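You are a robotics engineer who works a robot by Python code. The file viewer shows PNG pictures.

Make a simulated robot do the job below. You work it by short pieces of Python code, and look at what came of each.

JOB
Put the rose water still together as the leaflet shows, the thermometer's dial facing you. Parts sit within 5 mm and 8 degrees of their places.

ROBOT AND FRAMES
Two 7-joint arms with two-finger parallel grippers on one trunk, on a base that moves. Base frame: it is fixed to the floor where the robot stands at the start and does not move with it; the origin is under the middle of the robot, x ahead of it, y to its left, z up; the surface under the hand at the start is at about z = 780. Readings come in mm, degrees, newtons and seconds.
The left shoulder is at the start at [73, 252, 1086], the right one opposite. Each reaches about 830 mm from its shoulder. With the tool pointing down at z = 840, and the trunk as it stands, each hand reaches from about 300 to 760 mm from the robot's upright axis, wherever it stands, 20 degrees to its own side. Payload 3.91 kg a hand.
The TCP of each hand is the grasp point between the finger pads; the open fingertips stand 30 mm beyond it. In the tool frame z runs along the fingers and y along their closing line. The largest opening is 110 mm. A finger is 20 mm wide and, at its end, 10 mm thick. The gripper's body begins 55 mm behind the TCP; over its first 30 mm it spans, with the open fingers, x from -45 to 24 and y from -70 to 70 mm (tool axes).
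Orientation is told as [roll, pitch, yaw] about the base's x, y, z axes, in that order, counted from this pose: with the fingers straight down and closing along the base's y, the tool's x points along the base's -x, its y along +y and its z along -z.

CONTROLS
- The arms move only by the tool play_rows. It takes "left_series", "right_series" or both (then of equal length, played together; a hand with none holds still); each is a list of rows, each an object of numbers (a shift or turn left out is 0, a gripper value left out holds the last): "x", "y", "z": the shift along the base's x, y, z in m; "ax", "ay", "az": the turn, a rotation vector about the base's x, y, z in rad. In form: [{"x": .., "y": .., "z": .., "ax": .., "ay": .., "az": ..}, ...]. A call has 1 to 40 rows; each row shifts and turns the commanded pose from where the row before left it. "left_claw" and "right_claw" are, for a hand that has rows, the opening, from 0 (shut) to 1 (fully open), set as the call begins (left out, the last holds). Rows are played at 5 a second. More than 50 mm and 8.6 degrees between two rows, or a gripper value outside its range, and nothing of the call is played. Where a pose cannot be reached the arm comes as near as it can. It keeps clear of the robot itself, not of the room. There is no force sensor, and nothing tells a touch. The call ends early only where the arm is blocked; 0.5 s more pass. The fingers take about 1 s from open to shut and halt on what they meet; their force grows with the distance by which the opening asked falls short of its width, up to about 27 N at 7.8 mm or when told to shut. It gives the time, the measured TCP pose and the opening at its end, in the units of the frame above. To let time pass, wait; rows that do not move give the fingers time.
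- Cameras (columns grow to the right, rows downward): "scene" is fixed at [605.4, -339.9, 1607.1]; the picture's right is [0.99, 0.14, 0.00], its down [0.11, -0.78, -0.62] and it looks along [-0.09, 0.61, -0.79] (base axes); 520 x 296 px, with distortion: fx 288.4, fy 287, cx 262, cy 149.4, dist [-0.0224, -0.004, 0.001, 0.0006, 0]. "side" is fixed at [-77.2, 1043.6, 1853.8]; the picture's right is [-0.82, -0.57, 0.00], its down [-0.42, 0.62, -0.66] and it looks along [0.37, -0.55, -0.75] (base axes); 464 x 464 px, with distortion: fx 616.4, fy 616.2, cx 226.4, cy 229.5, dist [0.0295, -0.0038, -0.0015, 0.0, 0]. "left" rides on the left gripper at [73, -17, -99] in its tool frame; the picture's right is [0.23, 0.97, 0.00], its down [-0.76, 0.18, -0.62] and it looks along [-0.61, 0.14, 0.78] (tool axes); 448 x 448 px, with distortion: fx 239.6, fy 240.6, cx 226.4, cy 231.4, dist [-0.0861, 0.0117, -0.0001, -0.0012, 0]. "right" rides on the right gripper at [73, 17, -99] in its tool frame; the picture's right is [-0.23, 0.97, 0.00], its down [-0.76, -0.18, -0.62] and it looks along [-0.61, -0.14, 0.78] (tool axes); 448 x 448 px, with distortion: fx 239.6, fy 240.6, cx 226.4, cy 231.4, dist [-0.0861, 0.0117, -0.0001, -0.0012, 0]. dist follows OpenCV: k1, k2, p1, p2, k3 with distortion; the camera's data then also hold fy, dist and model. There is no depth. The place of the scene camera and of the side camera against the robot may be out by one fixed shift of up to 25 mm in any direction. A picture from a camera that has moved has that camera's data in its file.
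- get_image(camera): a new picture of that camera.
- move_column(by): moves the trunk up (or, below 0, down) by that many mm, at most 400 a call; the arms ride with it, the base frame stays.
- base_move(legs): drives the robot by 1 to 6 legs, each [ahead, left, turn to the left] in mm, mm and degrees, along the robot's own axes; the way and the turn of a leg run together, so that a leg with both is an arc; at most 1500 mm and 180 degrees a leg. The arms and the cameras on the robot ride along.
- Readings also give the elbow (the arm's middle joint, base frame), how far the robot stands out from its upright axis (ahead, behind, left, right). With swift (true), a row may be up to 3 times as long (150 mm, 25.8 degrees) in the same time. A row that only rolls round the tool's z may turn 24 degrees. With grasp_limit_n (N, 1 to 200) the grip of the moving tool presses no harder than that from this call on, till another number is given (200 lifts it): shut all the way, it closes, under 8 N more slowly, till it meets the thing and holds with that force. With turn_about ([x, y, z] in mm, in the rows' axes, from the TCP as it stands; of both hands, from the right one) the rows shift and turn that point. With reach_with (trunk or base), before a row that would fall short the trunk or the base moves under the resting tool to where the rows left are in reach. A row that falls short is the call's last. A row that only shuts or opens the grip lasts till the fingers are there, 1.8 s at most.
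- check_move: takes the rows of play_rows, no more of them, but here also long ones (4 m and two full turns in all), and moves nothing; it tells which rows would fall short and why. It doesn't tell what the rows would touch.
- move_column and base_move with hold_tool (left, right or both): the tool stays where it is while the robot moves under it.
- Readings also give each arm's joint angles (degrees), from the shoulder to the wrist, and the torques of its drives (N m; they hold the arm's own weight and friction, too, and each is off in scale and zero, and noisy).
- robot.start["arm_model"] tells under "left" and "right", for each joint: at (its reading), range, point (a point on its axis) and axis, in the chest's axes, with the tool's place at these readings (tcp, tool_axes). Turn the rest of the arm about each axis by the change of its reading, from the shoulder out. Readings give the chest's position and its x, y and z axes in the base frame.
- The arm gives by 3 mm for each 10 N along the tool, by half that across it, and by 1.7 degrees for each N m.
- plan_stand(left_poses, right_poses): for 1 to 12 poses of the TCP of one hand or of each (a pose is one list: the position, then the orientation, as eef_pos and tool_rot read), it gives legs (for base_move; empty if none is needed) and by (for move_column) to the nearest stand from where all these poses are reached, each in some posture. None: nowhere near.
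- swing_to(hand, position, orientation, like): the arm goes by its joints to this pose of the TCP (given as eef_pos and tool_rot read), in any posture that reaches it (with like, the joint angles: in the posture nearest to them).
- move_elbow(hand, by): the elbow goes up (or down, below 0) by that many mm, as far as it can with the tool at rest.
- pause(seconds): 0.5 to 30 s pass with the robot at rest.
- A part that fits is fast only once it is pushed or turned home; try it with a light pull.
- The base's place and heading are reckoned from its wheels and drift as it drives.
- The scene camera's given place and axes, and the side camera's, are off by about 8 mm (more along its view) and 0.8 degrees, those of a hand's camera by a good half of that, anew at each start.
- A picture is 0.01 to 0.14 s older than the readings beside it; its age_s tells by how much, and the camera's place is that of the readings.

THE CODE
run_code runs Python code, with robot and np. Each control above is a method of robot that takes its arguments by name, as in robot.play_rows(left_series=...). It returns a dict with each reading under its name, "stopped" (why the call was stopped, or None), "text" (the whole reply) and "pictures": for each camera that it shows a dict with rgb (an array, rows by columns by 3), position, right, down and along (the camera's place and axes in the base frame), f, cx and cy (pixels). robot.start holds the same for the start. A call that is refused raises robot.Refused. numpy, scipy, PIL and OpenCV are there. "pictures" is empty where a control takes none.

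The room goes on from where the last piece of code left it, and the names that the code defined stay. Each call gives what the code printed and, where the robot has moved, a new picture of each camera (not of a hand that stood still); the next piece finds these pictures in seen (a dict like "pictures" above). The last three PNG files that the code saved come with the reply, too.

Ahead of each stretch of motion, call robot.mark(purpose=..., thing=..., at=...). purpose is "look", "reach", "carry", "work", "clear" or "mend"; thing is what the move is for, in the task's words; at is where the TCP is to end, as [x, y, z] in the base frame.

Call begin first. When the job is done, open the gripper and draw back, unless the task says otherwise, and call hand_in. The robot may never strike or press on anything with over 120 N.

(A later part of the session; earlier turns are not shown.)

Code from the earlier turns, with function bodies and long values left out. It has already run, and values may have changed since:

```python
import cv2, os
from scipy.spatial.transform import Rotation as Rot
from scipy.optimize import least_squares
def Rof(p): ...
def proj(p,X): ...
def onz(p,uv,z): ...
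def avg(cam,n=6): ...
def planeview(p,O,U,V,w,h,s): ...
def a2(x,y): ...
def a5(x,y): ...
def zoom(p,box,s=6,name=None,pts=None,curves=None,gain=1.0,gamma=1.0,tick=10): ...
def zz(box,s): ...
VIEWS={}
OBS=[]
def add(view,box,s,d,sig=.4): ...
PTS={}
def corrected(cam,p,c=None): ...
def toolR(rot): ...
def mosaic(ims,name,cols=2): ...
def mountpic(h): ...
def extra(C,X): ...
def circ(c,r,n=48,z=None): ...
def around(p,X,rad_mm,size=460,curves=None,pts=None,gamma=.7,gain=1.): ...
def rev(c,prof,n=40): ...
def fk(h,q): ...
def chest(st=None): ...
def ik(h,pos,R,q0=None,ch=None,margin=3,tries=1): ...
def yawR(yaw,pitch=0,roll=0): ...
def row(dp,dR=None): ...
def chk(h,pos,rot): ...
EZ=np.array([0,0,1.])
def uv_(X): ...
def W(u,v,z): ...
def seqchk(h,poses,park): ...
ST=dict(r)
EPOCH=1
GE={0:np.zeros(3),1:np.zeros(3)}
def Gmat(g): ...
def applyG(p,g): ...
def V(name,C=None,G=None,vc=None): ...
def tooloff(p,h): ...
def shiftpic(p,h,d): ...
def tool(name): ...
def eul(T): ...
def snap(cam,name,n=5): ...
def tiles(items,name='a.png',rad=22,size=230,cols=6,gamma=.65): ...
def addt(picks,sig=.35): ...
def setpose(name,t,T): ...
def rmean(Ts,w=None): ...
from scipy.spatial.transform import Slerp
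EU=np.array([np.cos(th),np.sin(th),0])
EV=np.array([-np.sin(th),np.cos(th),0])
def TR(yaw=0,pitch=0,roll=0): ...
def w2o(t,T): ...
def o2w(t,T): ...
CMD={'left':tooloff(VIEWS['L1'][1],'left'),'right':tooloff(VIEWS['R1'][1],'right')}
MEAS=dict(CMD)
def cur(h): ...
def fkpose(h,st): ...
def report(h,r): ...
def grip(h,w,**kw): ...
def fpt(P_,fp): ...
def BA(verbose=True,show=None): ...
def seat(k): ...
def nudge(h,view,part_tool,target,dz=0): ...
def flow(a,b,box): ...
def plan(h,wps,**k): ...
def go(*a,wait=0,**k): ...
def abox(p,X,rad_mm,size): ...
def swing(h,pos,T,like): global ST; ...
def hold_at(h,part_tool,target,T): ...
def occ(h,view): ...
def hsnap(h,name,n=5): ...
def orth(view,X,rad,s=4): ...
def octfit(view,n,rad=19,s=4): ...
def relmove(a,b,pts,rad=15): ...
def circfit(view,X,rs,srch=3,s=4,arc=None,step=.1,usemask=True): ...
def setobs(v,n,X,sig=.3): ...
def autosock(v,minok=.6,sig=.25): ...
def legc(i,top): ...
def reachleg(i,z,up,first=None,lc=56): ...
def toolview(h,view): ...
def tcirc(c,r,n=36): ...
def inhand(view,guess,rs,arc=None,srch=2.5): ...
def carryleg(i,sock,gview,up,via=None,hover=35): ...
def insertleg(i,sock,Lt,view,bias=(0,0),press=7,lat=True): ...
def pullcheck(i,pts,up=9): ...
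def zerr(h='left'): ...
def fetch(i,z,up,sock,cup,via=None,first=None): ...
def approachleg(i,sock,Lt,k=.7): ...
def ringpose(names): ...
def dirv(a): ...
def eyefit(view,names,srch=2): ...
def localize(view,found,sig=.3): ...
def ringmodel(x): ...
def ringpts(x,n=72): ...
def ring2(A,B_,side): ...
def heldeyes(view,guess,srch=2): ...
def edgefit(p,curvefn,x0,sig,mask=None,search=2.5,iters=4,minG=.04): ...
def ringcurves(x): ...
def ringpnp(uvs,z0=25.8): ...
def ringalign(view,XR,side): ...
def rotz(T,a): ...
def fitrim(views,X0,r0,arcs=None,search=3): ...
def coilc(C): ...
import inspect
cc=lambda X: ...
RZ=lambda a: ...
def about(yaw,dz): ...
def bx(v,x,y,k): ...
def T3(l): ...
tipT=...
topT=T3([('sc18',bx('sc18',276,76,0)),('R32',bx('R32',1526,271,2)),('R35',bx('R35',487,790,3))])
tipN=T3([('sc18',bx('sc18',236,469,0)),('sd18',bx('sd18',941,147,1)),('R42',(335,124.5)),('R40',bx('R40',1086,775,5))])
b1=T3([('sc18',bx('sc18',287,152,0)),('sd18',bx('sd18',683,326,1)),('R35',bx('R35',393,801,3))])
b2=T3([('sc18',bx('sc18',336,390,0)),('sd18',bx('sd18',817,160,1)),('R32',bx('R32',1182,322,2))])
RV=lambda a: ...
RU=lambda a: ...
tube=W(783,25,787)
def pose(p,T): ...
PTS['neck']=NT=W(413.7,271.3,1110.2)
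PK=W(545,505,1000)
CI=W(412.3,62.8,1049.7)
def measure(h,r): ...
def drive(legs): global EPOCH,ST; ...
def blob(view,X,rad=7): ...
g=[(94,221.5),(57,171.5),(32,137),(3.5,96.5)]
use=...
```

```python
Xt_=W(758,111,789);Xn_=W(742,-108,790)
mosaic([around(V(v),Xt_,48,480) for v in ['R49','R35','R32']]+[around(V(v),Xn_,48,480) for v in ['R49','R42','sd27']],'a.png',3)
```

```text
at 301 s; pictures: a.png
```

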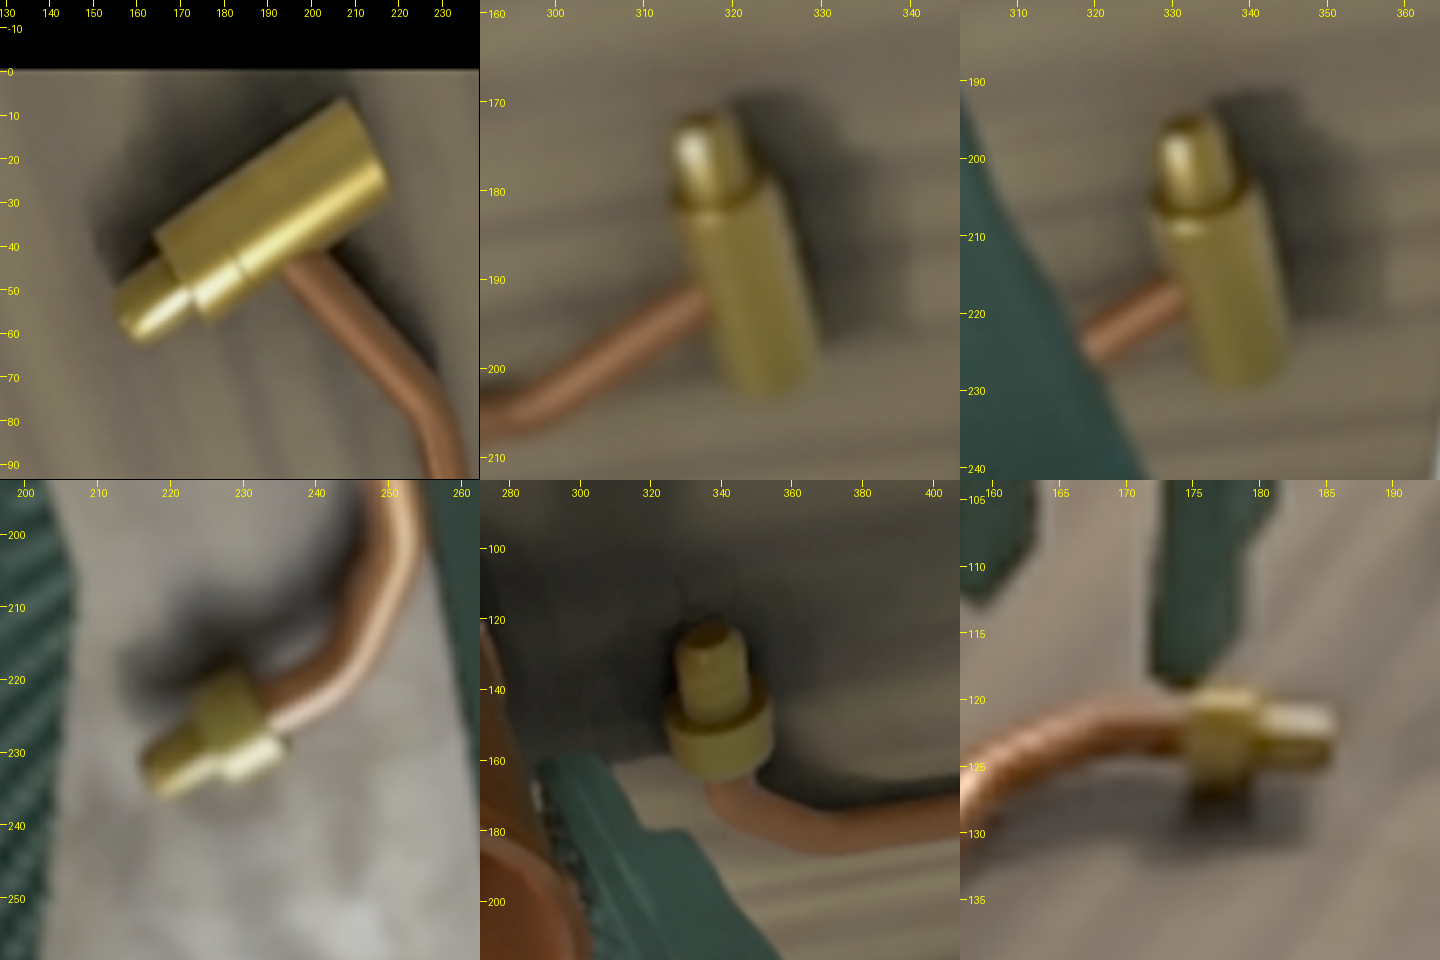

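```python
SHN=['rs','Ls','rt','Ht','rp','h0','x1','h1','x2','h2','D','h3','hn','Ln','rn','ht']
SH=np.array([6,16,10,64,5,40,45,46,182,12,209,-14,-32,12,10.5,-60.])
def pipecyl(s):
    q=dict(zip(SHN,s));P=lambda x,h:np.array([x,0,h])
    return [(P(0,1.5),P(0,q['Ls']),q['rs'],(.15,.8),'a'),(P(0,q['Ls']),P(0,q['Ht']),q['rt'],(.05,.95),'ab'),
            (P(0,q['h0']),P(q['x1'],q['h1']),q['rp'],(.35,.85),''),(P(q['x1'],q['h1']),P(q['x2'],q['h2']),q['rp'],(.04,.96),''),
            (P(q['x2'],q['h2']),P(q['D']-4,q['h3']),q['rp'],(.25,.75),''),(P(q['D'],q['hn']-q['Ln']),P(q['D'],q['hn']),q['rn'],(.15,.85),'ab'),(P(q['D'],q['ht']+1.5),P(q['D'],q['hn']-q['Ln']),q['rs'],(.15,.75),'a')]
def silh(s,O,Rp,c,sel=None,frozen=None):
    """outline points of the pipe (room frame) with outward directions; frozen keeps the sampling"""
    out=[];k=0;fz_=[]
    for i,(A,B_,r,(t0,t1),caps) in enumerate(pipecyl(s)):
        A=O+Rp@A;B_=O+Rp@B_;d=B_-A;L=np.linalg.norm(d);d=d/L;w=c-A;w=w-d*(w@d);dist=np.linalg.norm(w);m=w/dist;n=np.cross(d,m);sa=r/dist;ca=np.sqrt(1-sa*sa)
        N=[6,14,8,36,5,5,6][i];ts=np.linspace(t0,t1,N)
        for sg in(1,-1):
            e=sg*ca*n+sa*m
            for t_ in ts: out.append(np.r_[A+d*L*t_+r*e,e,i])
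        for cap in caps:
            Cc,dd=(A,-d) if cap=='a' else (B_,d)
            vis=((c-Cc)@dd>0) if frozen is None else frozen[k];fz_.append(vis);k+=1
            spig=i in(0,6)
            rr=r-1.5 if spig else r;Cc=Cc+dd*1.5 if spig else Cc
            for a in np.radians([-60,-40,-20,0,20,40,60] if spig or (i==1 and cap=='b') else [-75,-62,62,75]):
                e=np.sin(a)*n+np.cos(a)*m*(-1 if vis else 1);out.append(np.r_[Cc+rr*e,dd,10+i])
    return np.array(out),fz_
def pipefit(views,s0,O0,R0_,fit_shape=True,srs=(3,2,1.3,1.),prior=None,skip=None,verbose=True):
    s=s0.copy();x=np.zeros(6);pose_=lambda y:(O0+y[:3],Rot.from_rotvec(y[3:6]/100).as_matrix()@R0_)
    for sr in srs:
        D=[]
        for v in views:
            p=V(v);h=VIEWS[v][0];mask=occ(h,v) if h in('left','right') else None
            I=cv2.GaussianBlur(np.log(p['rgb'].astype(np.float32)+12),(0,0),.6)
            S,fz_=silh(s,*pose_(x),p['position']);uv=proj(p,S[:,:3]);n=proj(p,S[:,:3]+S[:,3:6]*.3)-uv;n/=np.linalg.norm(n,axis=1,keepdims=True)+1e-9
            k=sr*(.6 if h in('scene','side') else 1);off=np.arange(-k,k+.01,.1);f=lambda o:cv2.remap(I,*[(uv[:,j,None]+n[:,j,None]*o[None]).astype(np.float32) for j in(0,1)],cv2.INTER_CUBIC)
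            dI=f(off+.5)-f(off-.5);ch=dI-dI.mean(2,keepdims=True);G=np.sqrt((dI.mean(2))**2+6*(ch**2).sum(2));j=G.argmax(1)
            ok=(G.max(1)>.05)&(j>0)&(j<len(off)-1)&(uv.min(1)>3)&(uv[:,0]<I.shape[1]-4)&(uv[:,1]<I.shape[0]-4)&((S[:,:3]-p['position'])@p['along']>30)
            if mask is not None: ii=np.clip(uv.round().astype(int),0,447);ok&=mask[ii[:,1],ii[:,0]]==0
            if skip and v in skip: ok&=~np.isin(S[:,6]%10,skip[v])
            D.append((p,fz_,ok,uv+n*off[j][:,None],n))
        def res(y):
            ss=y[6:] if fit_shape else s
            r_=[(((proj(p,silh(ss,*pose_(y),p['position'],frozen=fz_)[0][:,:3])-T_)*n).sum(1))[ok]/.4 for p,fz_,ok,T_,n in D]
            if fit_shape: r_.append((ss-s0)/8)
            if prior is not None: r_.append(y[:6]/prior)
            return np.concatenate(r_)
        o=least_squares(res,np.r_[x,s] if fit_shape else x,loss='cauchy',max_nfev=25);x=o.x[:6]
        if fit_shape: s=o.x[6:]
    O,Rp=pose_(x)
    if verbose: print('O',uv_(O),'n',[int(d[2].sum()) for d in D],'med',np.median(np.abs(o.fun)*.4).round(2),dict(zip(SHN,s.round(1).tolist())) if fit_shape else '')
    return s,O,Rp
e3=topT-tipT;e3[2]=0;e3/=np.linalg.norm(e3);e3=RZ(2)@e3;e1=np.cross(e3,EZ);PR0=np.c_[e1,np.cross(e3,e1),e3];PO0=np.r_[tipT[:2],789]
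print(uv_(e1*100),uv_(e3*100),[ (PR0.T@(q-PO0)).round(1) for q in (topT,b1,b2,tipN)])
def showpipe(views,s,O,Rp,Xs,rad=60,size=480,name='a.png',cols=3):
    mosaic([around(V(v),X_,rad,size,curves=[silh(s,O,Rp,V(v)['position'])[0][:,:3]]) for v,X_ in zip(views,Xs)],name,cols)
showpipe(['R49','R35','R48','R49','R42','sd27'],SH,PO0,PR0,[Xt_]*3+[Xn_]*3)
```

```text
[ 25.1 -96.8   0. ] [96.8 25.1  0. ] [array([ 2.2, -2.9, 62.6]), array([49.8, -2.1, 46.2]), array([184.9,  -4.3,   4.7]), array([209.6,   0.8, -60.8])]
at 301 s; pictures: a.png
```

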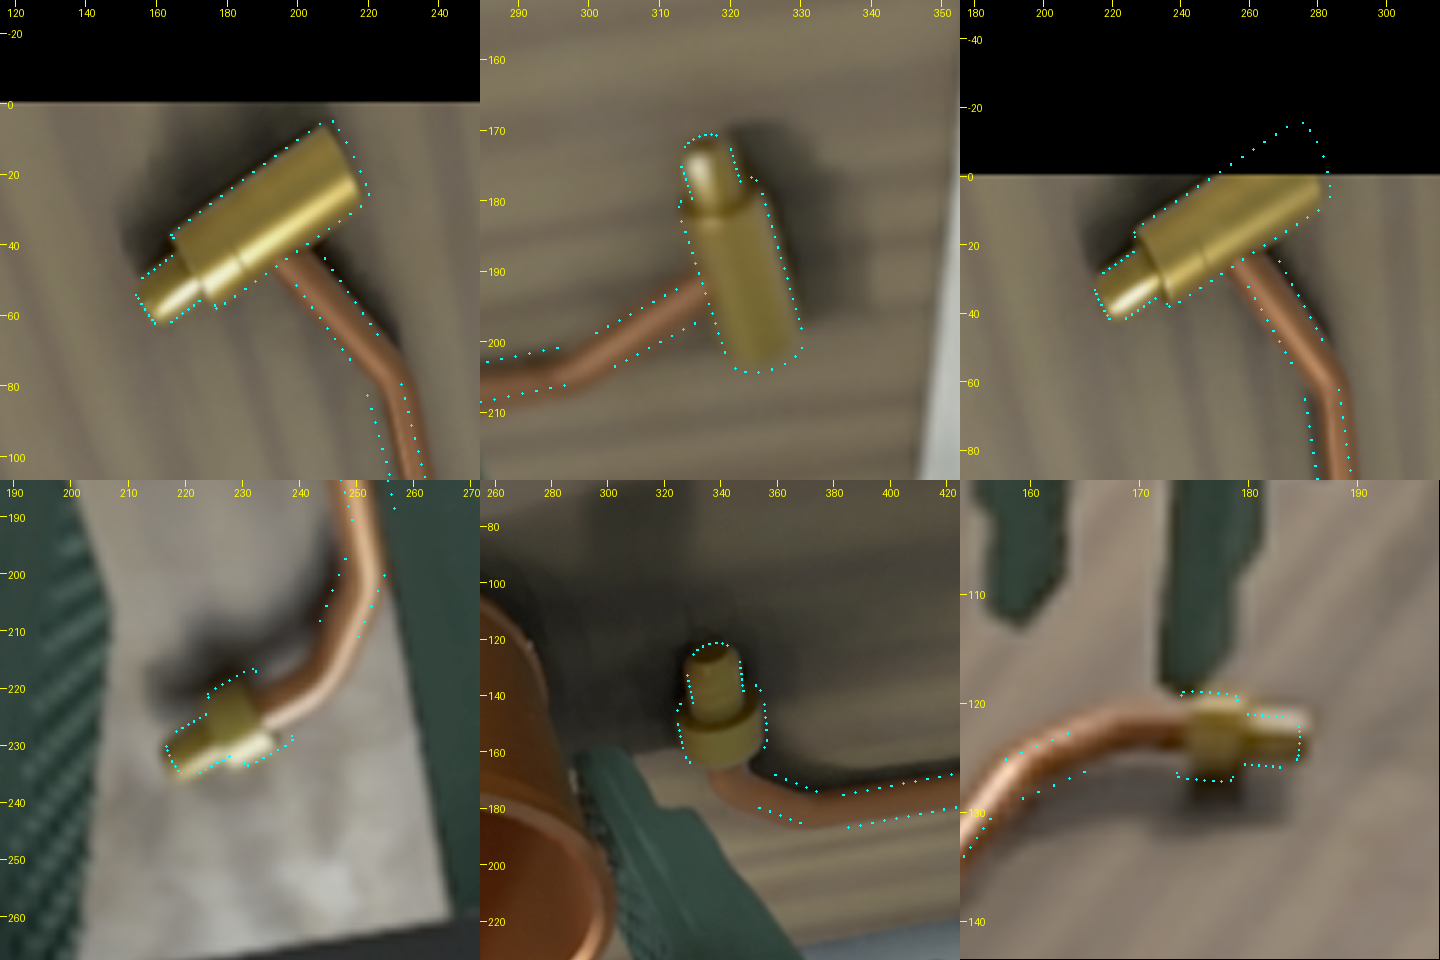

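```python
S0=SH.copy();S0[SHN.index('D')]=210.5;S0[SHN.index('h1')]=47.5;S0[SHN.index('rt')]=9.3;S0[SHN.index('Ht')]=62.5;S0[SHN.index('rp')]=4.5
vs=['R49','R48','R35','R32','R41','sd27','sc16']
SH1,PO,PR=pipefit(vs,S0,PO0,PR0,skip={'sd27':[0,1,2],'R35':[4,5,6],'R32':[5,6]})
print(uv_(PR[:,0]*100),uv_(PR[:,1]*100),uv_(PR[:,2]*100))
q=dict(zip(SHN,SH1))
for n,(x_,h_) in {'tip':(0,0),'top':(0,q['Ht']),'b1':(q['x1'],q['h1']),'b2':(q['x2'],q['h2']),'nut':(q['D'],q['hn']-6),'tipN':(q['D'],q['ht'])}.items(): print(n,uv_(PO+PR@np.array([x_,0,h_])))
showpipe(['R49','R35','R48','R49','R41','sd27'],SH1,PO,PR,[Xt_]*3+[Xn_]*3,rad=50)
```

```text
O [728.3 105.9 788.4] n [168, 128, 83, 111, 44, 95, 128] med 0.19 {'rs': 5.4, 'Ls': 15.0, 'rt': 9.8, 'Ht': 61.4, 'rp': 5.1, 'h0': 35.6, 'x1': 50.0, 'h1': 49.3, 'x2': 196.3, 'h2': 7.3, 'D': 211.5, 'h3': -14.6, 'hn': -30.9, 'Ln': 12.8, 'rn': 8.4, 'ht': -57.7}
[ 22.8 -97.4   0.6] [  -0.8   -0.8 -100. ] [97.4 22.8 -1. ]
tip [728.3 105.9 788.4]
top [788.1 119.9 787.8]
b1 [787.7  68.5 788.2]
b2 [780.2 -83.5 789.5]
nut [ 740.6 -108.4  790.1]
tipN [ 720.4 -113.2  790.3]
at 301 s; pictures: a.png
```

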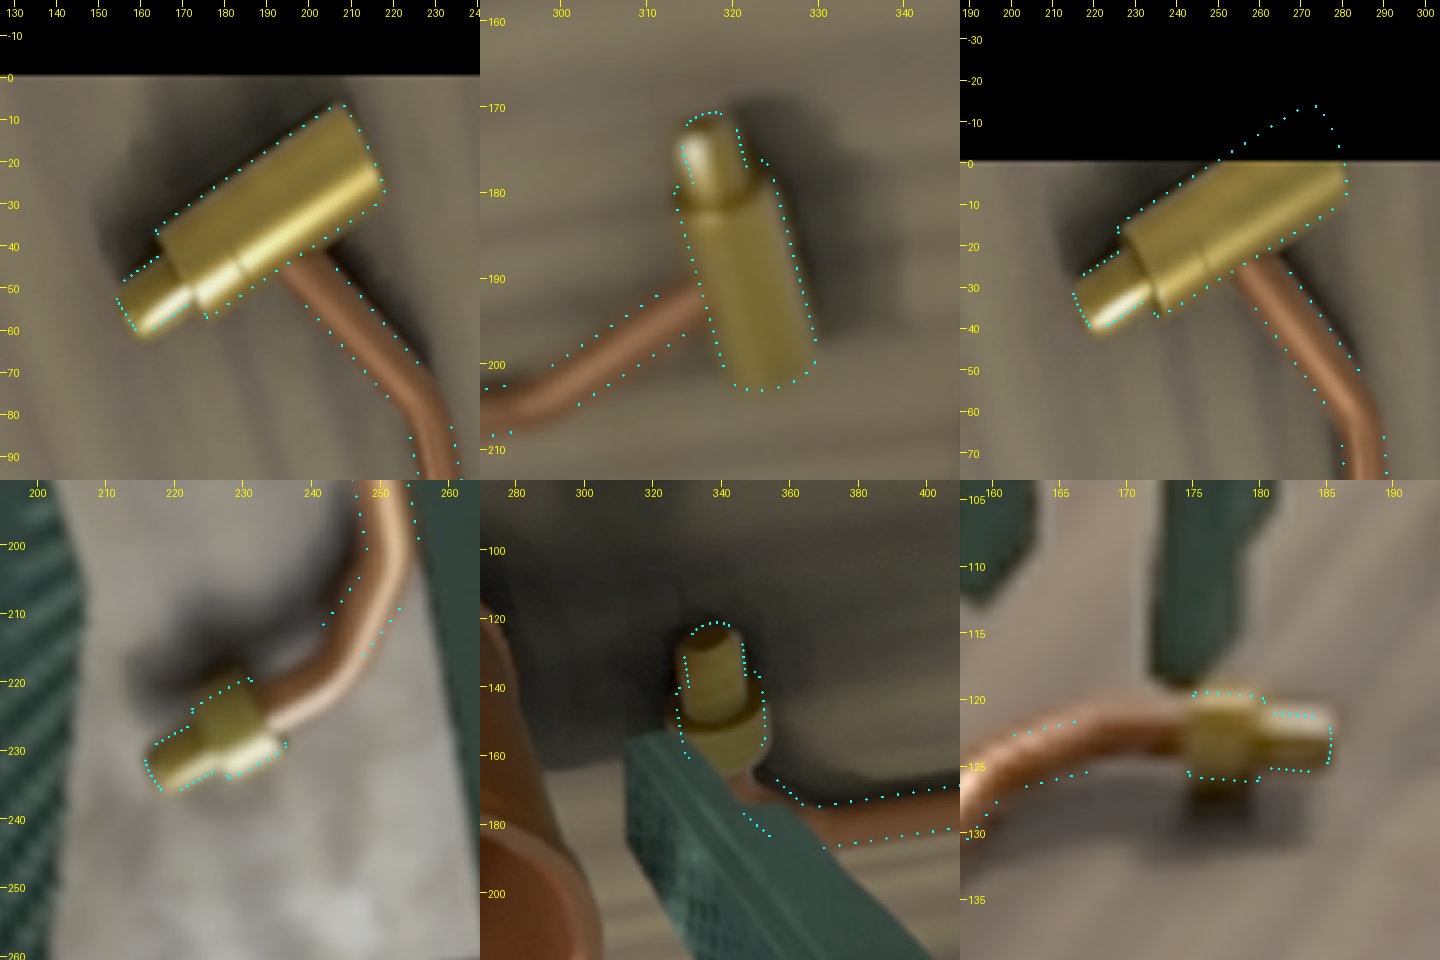

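```python
A_=PO+PR@np.array([q['x1'],0,q['h1']]);B_=PO+PR@np.array([q['x2'],0,q['h2']]);dtube=(A_-B_)/np.linalg.norm(A_-B_)
tube=A_-dtube*39;print(uv_(tube),np.degrees(np.arctan2(dtube@EV,dtube@EU))-180)
TP=RV(-6)@TR(-92.8)
GP=tube-TP[:,2]*24.5-W(.6,1.3,.3)
print([uv_(onz(V('R49'),np.array([qq],float),778.7).reshape(-1)) for qq in [(302,50),(308,130),(316,240)]])
r=go(right=[(GP-TP[:,2]*55,TP,40,30),(GP,TP,14)],rc=24)
if r:
    hsnap('right','R50');snap('side','sd29');snap('scene','sc29')
    t,T=tool('R50');print(T.T@(tube-t),uv_(t))
    showpipe(['R50','sd29'],SH1,PO,PR,[tube+W(-15,30,0),tube],rad=90,size=800,cols=2)
```

```text
[785.8  29.6 788.6] -92.83617303235825
[array([871.2,  71.9, 778.7]), array([869.5, -12.8, 778.7]), array([ 870.2, -197.7,  778.7])]
right cmd [782.6  28.3 812.6] | eef [1.2, 1.4, 2.2] [0.1, -0.11, 0.07] cam [1.9, 0.6, 2.0] [-0.01, -0.16, 0.01] fk [2.2, 2.3, 0.6] [0.08, -0.03, -0.06] | grip 23.5 q [120.0, 5.0, -110.0, 43.0, -80.0, 71.0, -50.0] tq [23.86, -0.32, 4.91, -1.64, -0.09, -0.11, 0.0] chest [126.0, 163.4, 1097.8]
rows 9 t 303.3
[ 0.2 -1.2 26.2] [784.2  29.3 814.7]
at 303 s; pictures: scene, right, side, a.png
```

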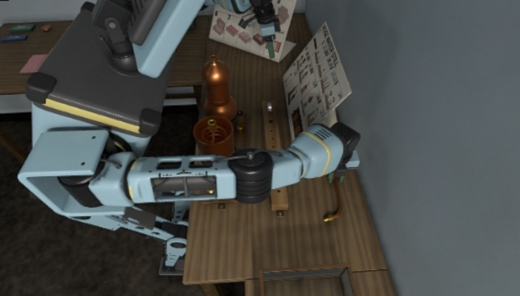

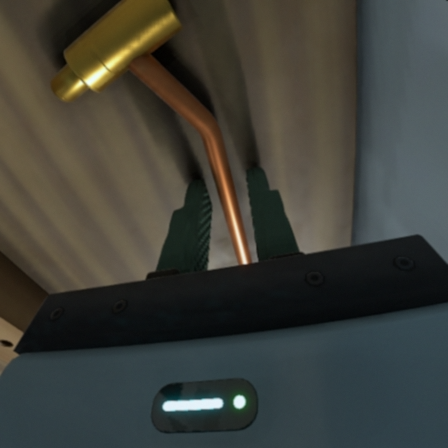

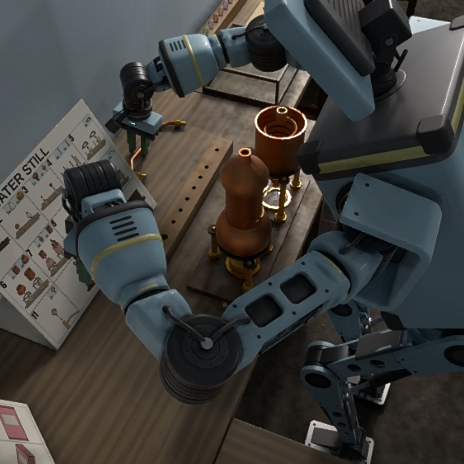

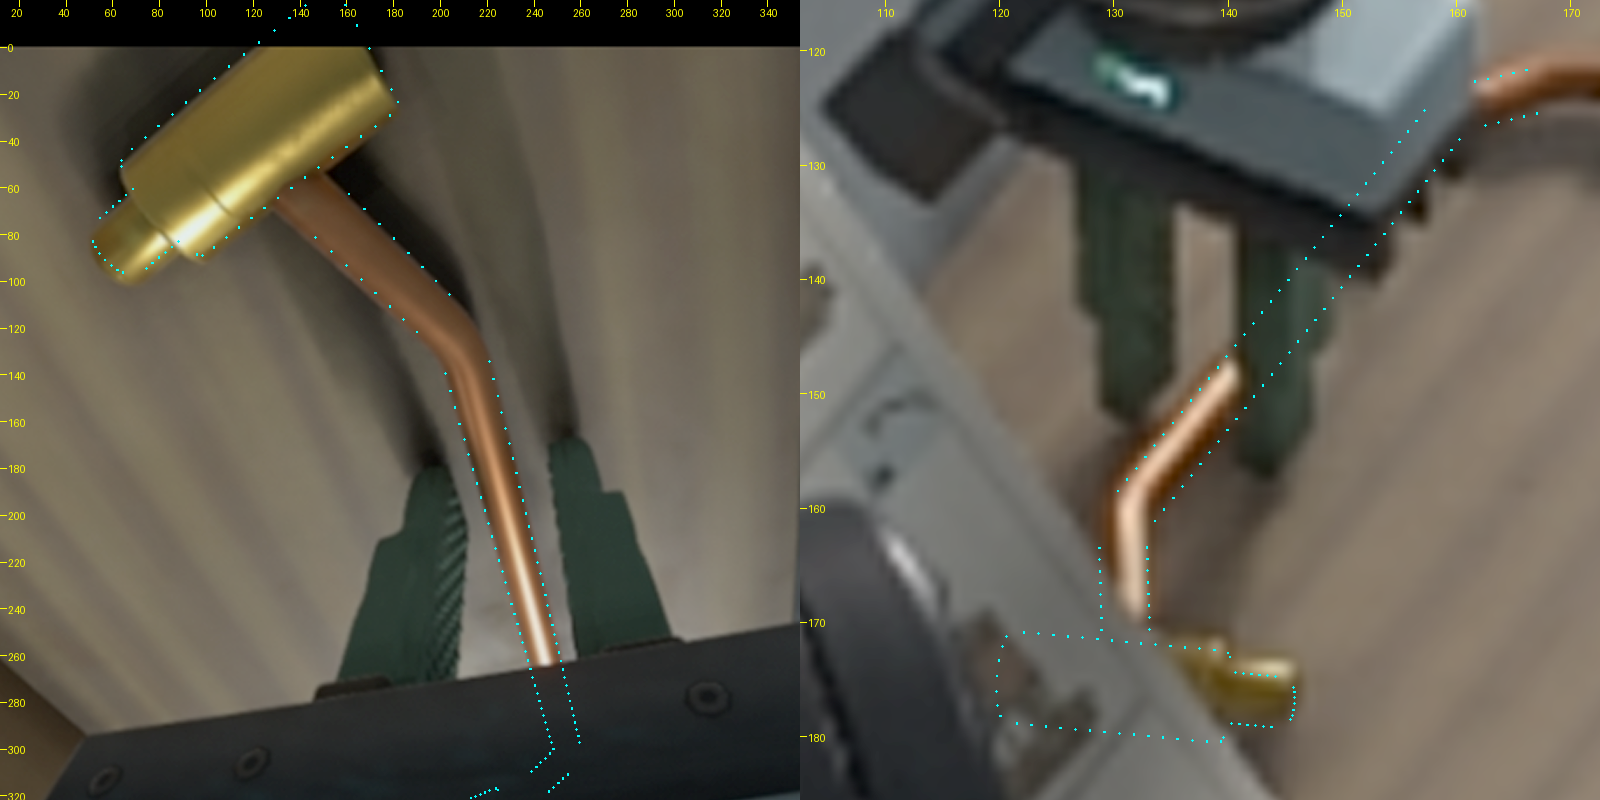

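```python
P=cur('right')[0]+W(-.9,0,-2.5)
r=go(right=[(P,TP,3)])
grip('right',0)
hsnap('right','R51')
robot.mark(purpose='carry',thing='swan-neck pipe',at=w2o(W(389,185,1145),TP)[0].tolist())
r=go(right=[(P+[0,0,40],TP,14)])
hsnap('right','R52');snap('side','sd30');snap('scene','sc30')
print(flow('R51','R52',(50,40,150,100)),flow('R51','R52',(190,110,240,170)))
t1,T1=tool('R51');t2,T2=tool('R52');print(uv_(t1),uv_(t2))
O2=t2+T2@T1.T@(PO-t1);R2=T2@T1.T@PR
showpipe(['R51'],SH1,PO,PR,[tube+W(-15,30,0)],rad=90,size=700,cols=1,name='b.png')
showpipe(['R52','sd30','sc30'],SH1,O2,R2,[tube+W(-15,30,40),tube+W(-15,-30,40),tube+W(-15,-50,40)],rad=100,size=600,cols=3)
```

```text
right cmd [781.7  28.3 810.1] | eef [1.4, 1.3, 2.1] [0.1, -0.11, 0.07] cam [1.1, 1.7, 1.9] [-0.07, -0.14, 0.01] fk [2.3, 2.3, 1.1] [0.06, -0.11, -0.01] | grip 23.5 q [119.0, 5.0, -110.0, 44.0, -80.0, 70.0, -49.0] tq [24.24, 0.56, 4.72, -1.71, -0.11, -0.05, 0.01] chest [126.0, 163.5, 1097.8]
rows 2 t 304.0
right cmd [781.7  28.3 810.1] | eef [1.4, 1.2, 2.0] [0.1, -0.11, 0.07] cam [1.0, 1.7, 1.9] [-0.08, -0.14, -0.0] fk [2.3, 2.3, 1.1] [0.06, -0.11, -0.01] | grip 10.2 q [119.0, 5.0, -110.0, 44.0, -80.0, 70.0, -49.0] tq [24.06, -0.12, 4.66, -1.96, -0.16, -0.14, -0.01] chest [126.0, 163.5, 1097.8]
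rows 1 t 304.6
right cmd [781.7  28.3 850.1] | eef [2.1, 2.7, 2.3] [0.1, -0.21, 0.06] cam [2.1, 1.7, 3.4] [0.12, -0.26, -0.03] fk [2.9, 3.7, 1.7] [0.14, -0.15, 0.06] | grip 10.1 q [123.0, 6.0, -109.0, 46.0, -79.0, 74.0, -49.0] tq [23.92, -0.23, 5.16, -2.34, -0.07, 0.0, -0.05] chest [126.1, 163.5, 1097.8]
rows 4 t 305.7
[-0.06, 0.21, 0.94] [-11.85, 2.5, 0.44]
[782.9  29.7 812.1] [783.8  30.4 853. ]
at 306 s; pictures: scene, right, side, b.png, a.png
```

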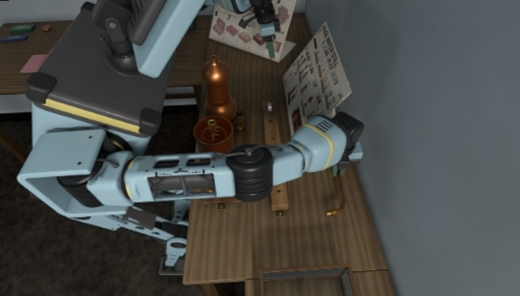

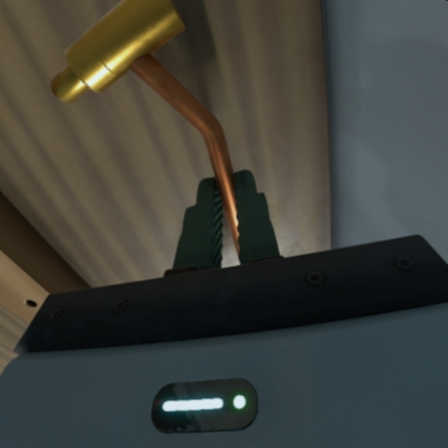

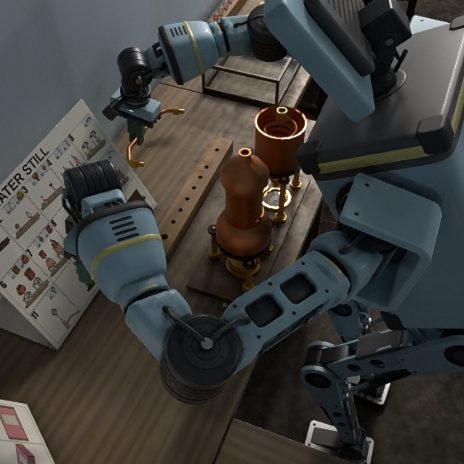

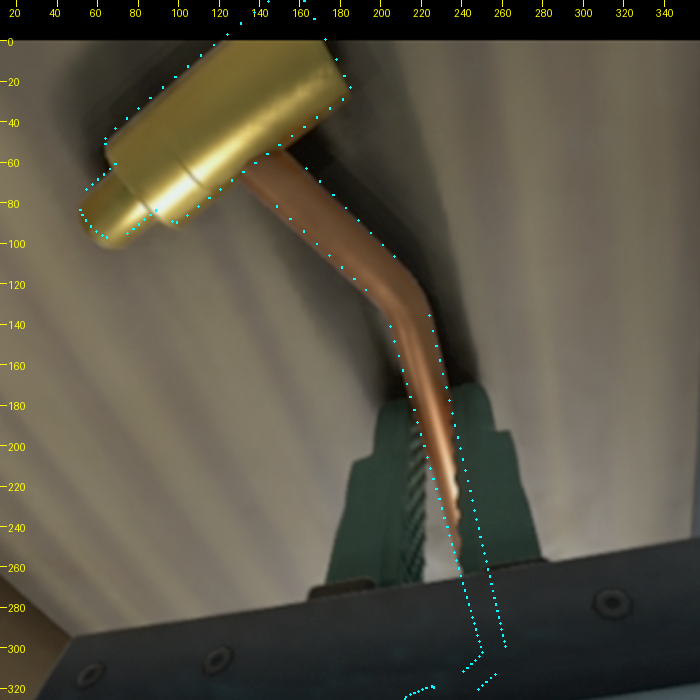

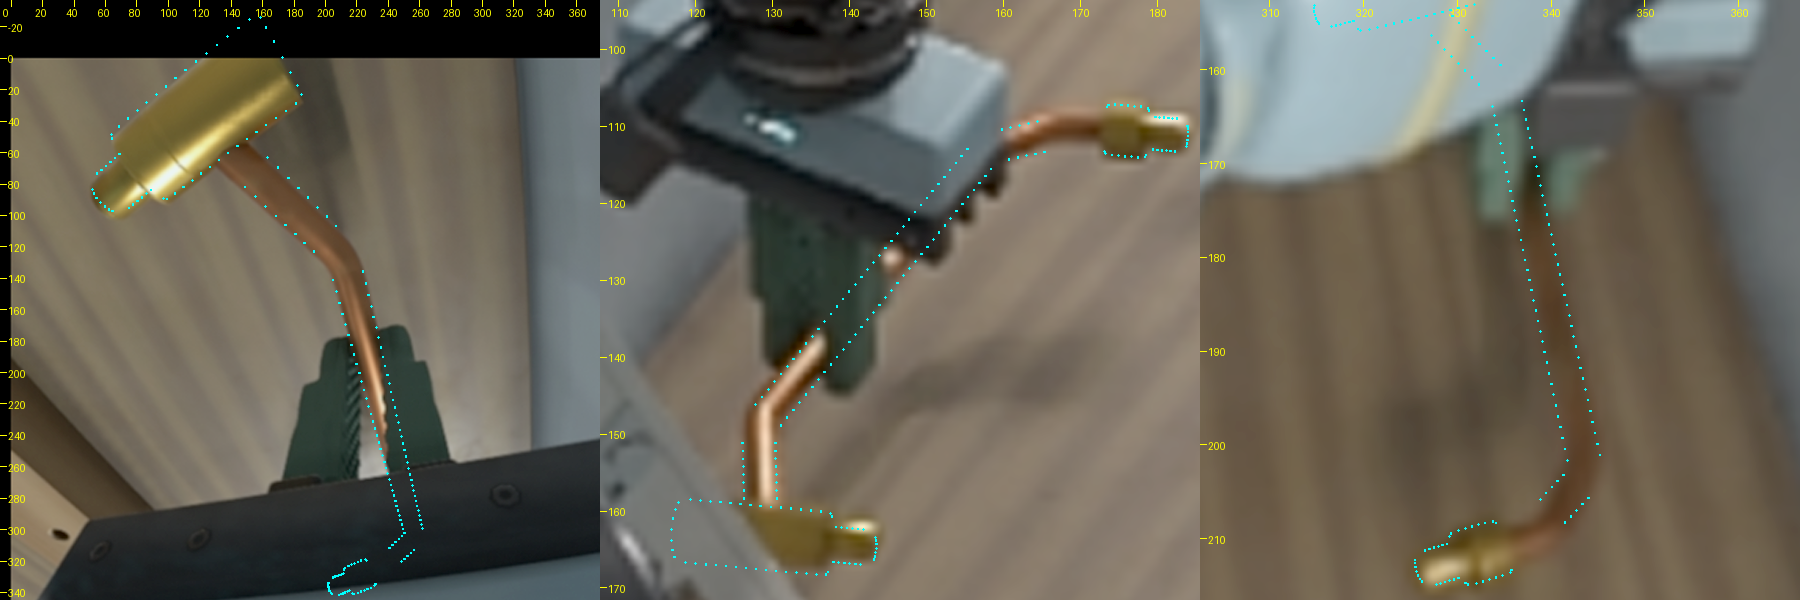

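```python
SH2,O2,R2=pipefit(['R52','sd30','sc30'],SH1,O2,R2,fit_shape=False,skip={'sd30':[1,3],'sc30':[0,1,2]},prior=np.array([2,2,2,1.5,1.5,1.5]))
OH=T2.T@(O2-t2);RH=T2.T@R2;print(OH,RH)
CI=W(411.3,62.6,1049.7);NT=W(413.7,271.3,1110.2)
def pframe(NT,CI,s):
    q=dict(zip(SHN,s));d=(CI-NT);e1=np.r_[d[:2],0];e1/=np.linalg.norm(e1);e2=np.cross(EZ,e1);F=np.c_[e1,e2,EZ]
    a=np.arctan2(d[2],np.hypot(*d[:2]))-np.arctan2(q['ht'],q['D']);print('roll',np.degrees(a).round(2),'len',np.linalg.norm(d).round(1),np.hypot(q['ht'],q['D']).round(1))
    return Rot.from_rotvec(-e2*a).as_matrix()@F
PF=pframe(NT,CI,SH1);TF=PF@RH.T;PP=NT-TF@OH
print(uv_(PP),uv_(TF[:,0]*100),uv_(TF[:,1]*100),uv_(TF[:,2]*100))
p0,T0=cur('right')
TM=Slerp([0,1],Rot.from_matrix([T0,TF]))(.45).as_matrix()
for back,left in [(210,0),(240,0),(240,60),(280,0)]:
    sh=W(back,-left,0)
    print(back,left,end=' ')
    go(right=[(W(770,30,930),None,45,50),(W(760,60,1150),TM,48,0),(PP+sh+[0,0,45],TF,48,10),(PP+sh-[0,0,22],TF,20),(PP+sh-60*EU,TF,20)],dry=True)
    to,To=w2o(PP+sh,TF);print(ik('right',to,To,q0=ST['right_joint angles']))
```

```text
O [728.6 105.2 830.4] n [65, 39, 82] med 0.21 
[ 71.8 -61.   16.6] [[-1.   0.   0.3]
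 [ 0.3 -0.1  1. ]
 [ 0.   1.   0.1]]
roll -0.91 len 217.3 219.2
[ 388.7  185.4 1144.2] [ 1.2 95.3 30.3] [-12.7 -29.9  94.6] [99.2 -4.9 11.8]
210 0 CHECK 22 every row is in reach
(np.float64(0.0005055134938893644), array([ 147.2,   -1.4, -103.4,  114.4, -158.1,  112. ,   39.4]))
240 0 CHECK 22 every row is in reach
(np.float64(0.00048649351502090896), array([ 145.4,   -0. , -104.1,  110.2, -161. ,  107.2,   37.3]))
240 60 CHECK 22 every row is in reach
(np.float64(0.0006042799797422667), array([ 148.6,    9.4, -107.8,  120.1, -161. ,  106.2,   40.5]))
280 0 CHECK 22 every row is in reach
(np.float64(0.0005273409653203733), array([ 146.2,    0.1, -107.6,  103.7, -161. ,   99.6,   38.5]))
at 306 s; pictures: scene, side
```

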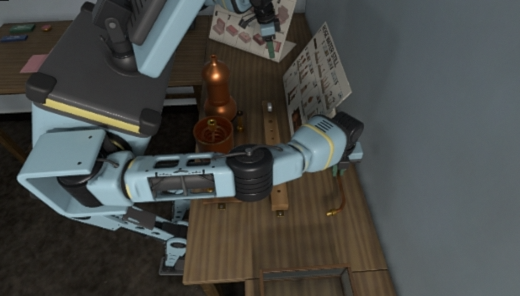

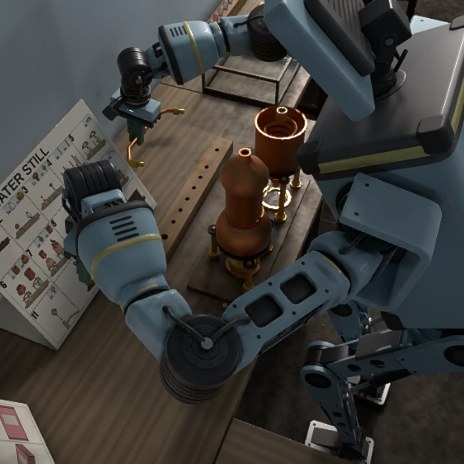

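```python
print([uv_(onz(V('sc28'),np.array([qq],float),zz_).reshape(-1)) for qq,zz_ in [((2,160),0),((2,290),0),((2,85),0),((180,87),778)]])
r=go(right=[(W(772,30,930),None,45,50),(W(765,70,1180),TM,48,0)])
print(uv_(np.array(ST['right_elbow'])),uv_(np.array(ST['left_elbow'])))
hsnap('right','R53');print(flow('R52','R53',(50,40,150,100)))
```

```text
[array([-1223.2,   811.8,     0. ]), array([-807.7,  -55.9,    0. ]), array([-1646.3,  1665. ,     0. ]), array([216.4, 552.4, 778. ])]
right cmd [ 765.   70. 1180.] | eef [2.2, 0.6, 2.9] [0.08, -0.24, -0.04] cam [3.2, 1.5, 3.7] [0.12, -0.09, 0.02] fk [2.1, -0.2, 2.4] [0.11, -0.11, -0.01] | grip 10.1 q [156.0, 15.0, -104.0, 76.0, -97.0, 69.0, -17.0] tq [21.02, 1.58, 6.58, -3.89, -0.87, -0.52, -0.01] chest [125.7, 161.3, 1097.8]
rows 11 t 308.4
[ 449.1 -175.8 1273.6] [ 324.9  678.4 1114.1]
[18.76, -11.8, 0.53]
at 308 s; pictures: scene, right, side
```

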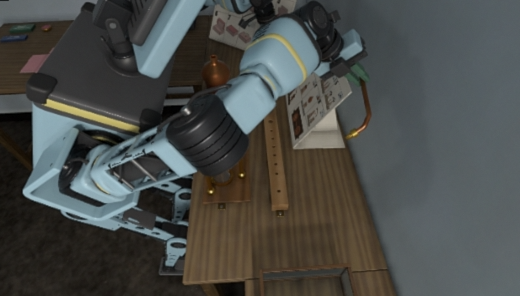

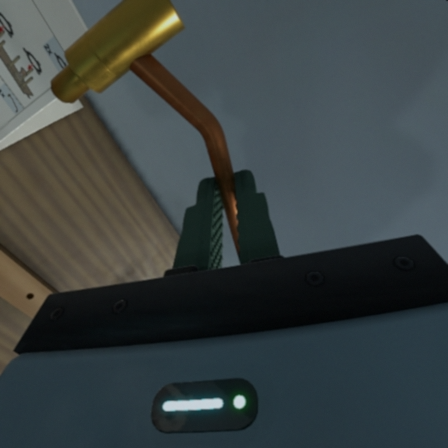

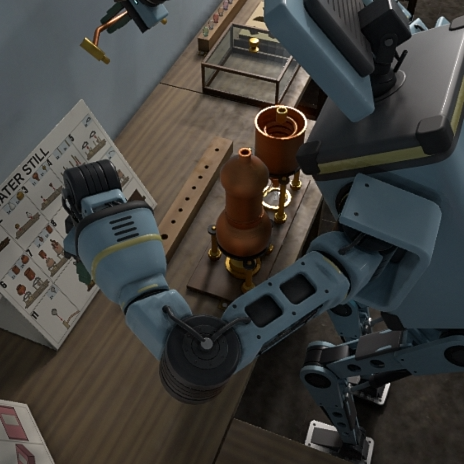

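```python
snap('scene','sc31');snap('side','sd31')
zoom(V('sc31'),(0,0,260,296),3.4,name='a.png',gamma=.6,tick=20)
zoom(V('sc0'),(0,0,260,296),3.4,name='b.png',gamma=.6,tick=20)
print([uv_(onz(V('sd31'),np.array([qq],float),778.).reshape(-1)) for qq in [(236,419),(300,445),(340,462)]])
print([uv_(onz(V('sc31'),np.array([qq],float),778.).reshape(-1)) for qq in [(195,85),(165,86),(20,93),(2,94)]]);print(ST['stands out'])
```

```text
[array([302.8, 596.8, 778. ]), array([182.1, 600.1, 778. ]), array([110.1, 603.1, 778. ])]
[array([281.3, 562.3, 778. ]), array([149.1, 563.6, 778. ]), array([-486.1,  560.1,  778. ]), array([-565.9,  559.5,  778. ])]
[700.0, 306.0, 619.0, 382.0]
at 308 s; pictures: a.png, b.png
```

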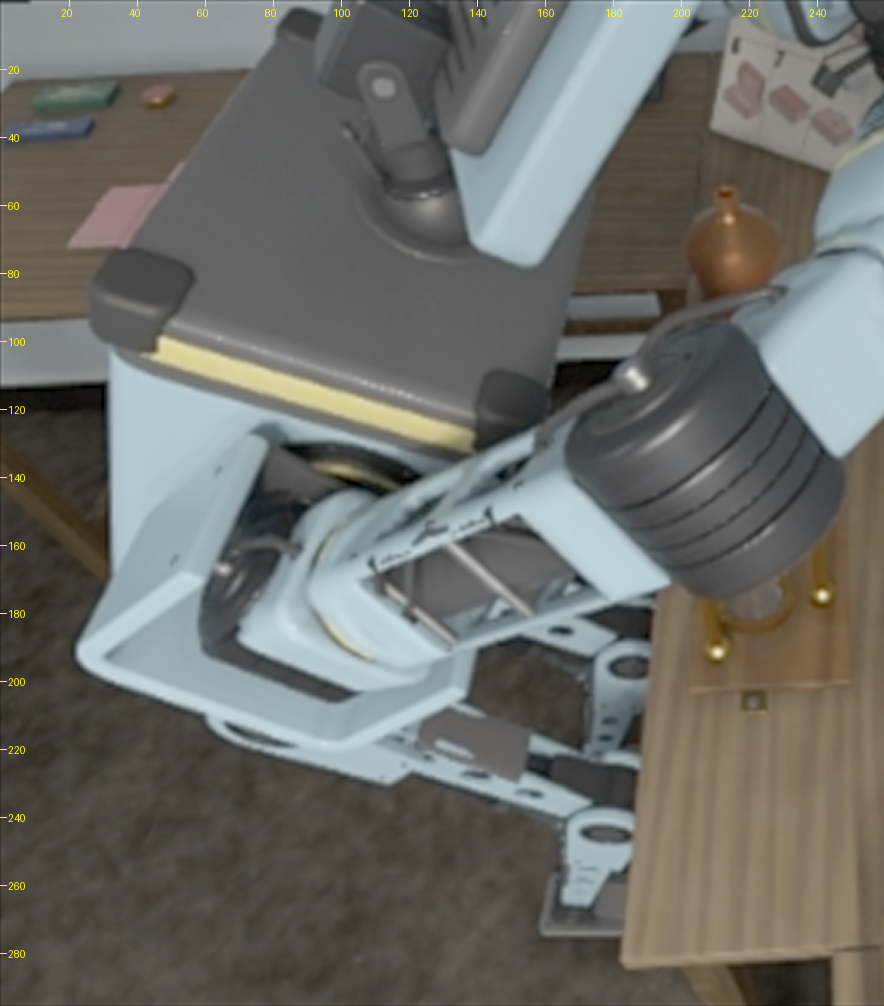

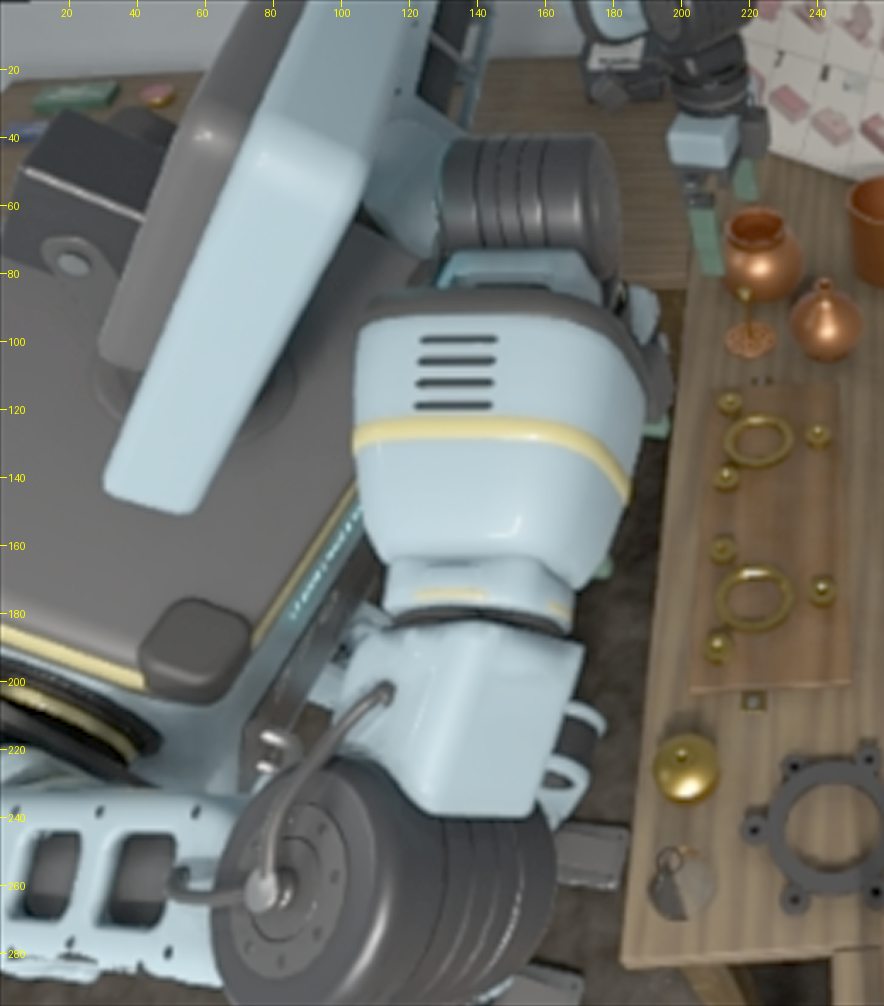

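```python
r=drive([[-280,0,0]])
hsnap('left','L44');hsnap('right','R54');snap('side','sd32');snap('scene','sc32')
names=['sLl','sLb','sLr','sRl','sRb','sRr','tLl','tLr','tLb','tRl','tRr','tRb','scL','scR','rkL','rkR','bFL','bBL','bBR','h0','h1','h2','h3','h4','h5']
tiles([('L44',names),('R54',names)],rad=22)
zoom(V('R54'),(0,0,448,448),2.2,name='b.png',gamma=.7,tick=50)
```

```text
None [-207.0, 89.9, 12.5] 310.7
left [ 319.7  505.4 1001.2] 0.02
right [ 481.    71.6 1179.7] 0.04
at 311 s; pictures: scene, right, left, side, a.png, b.png
```

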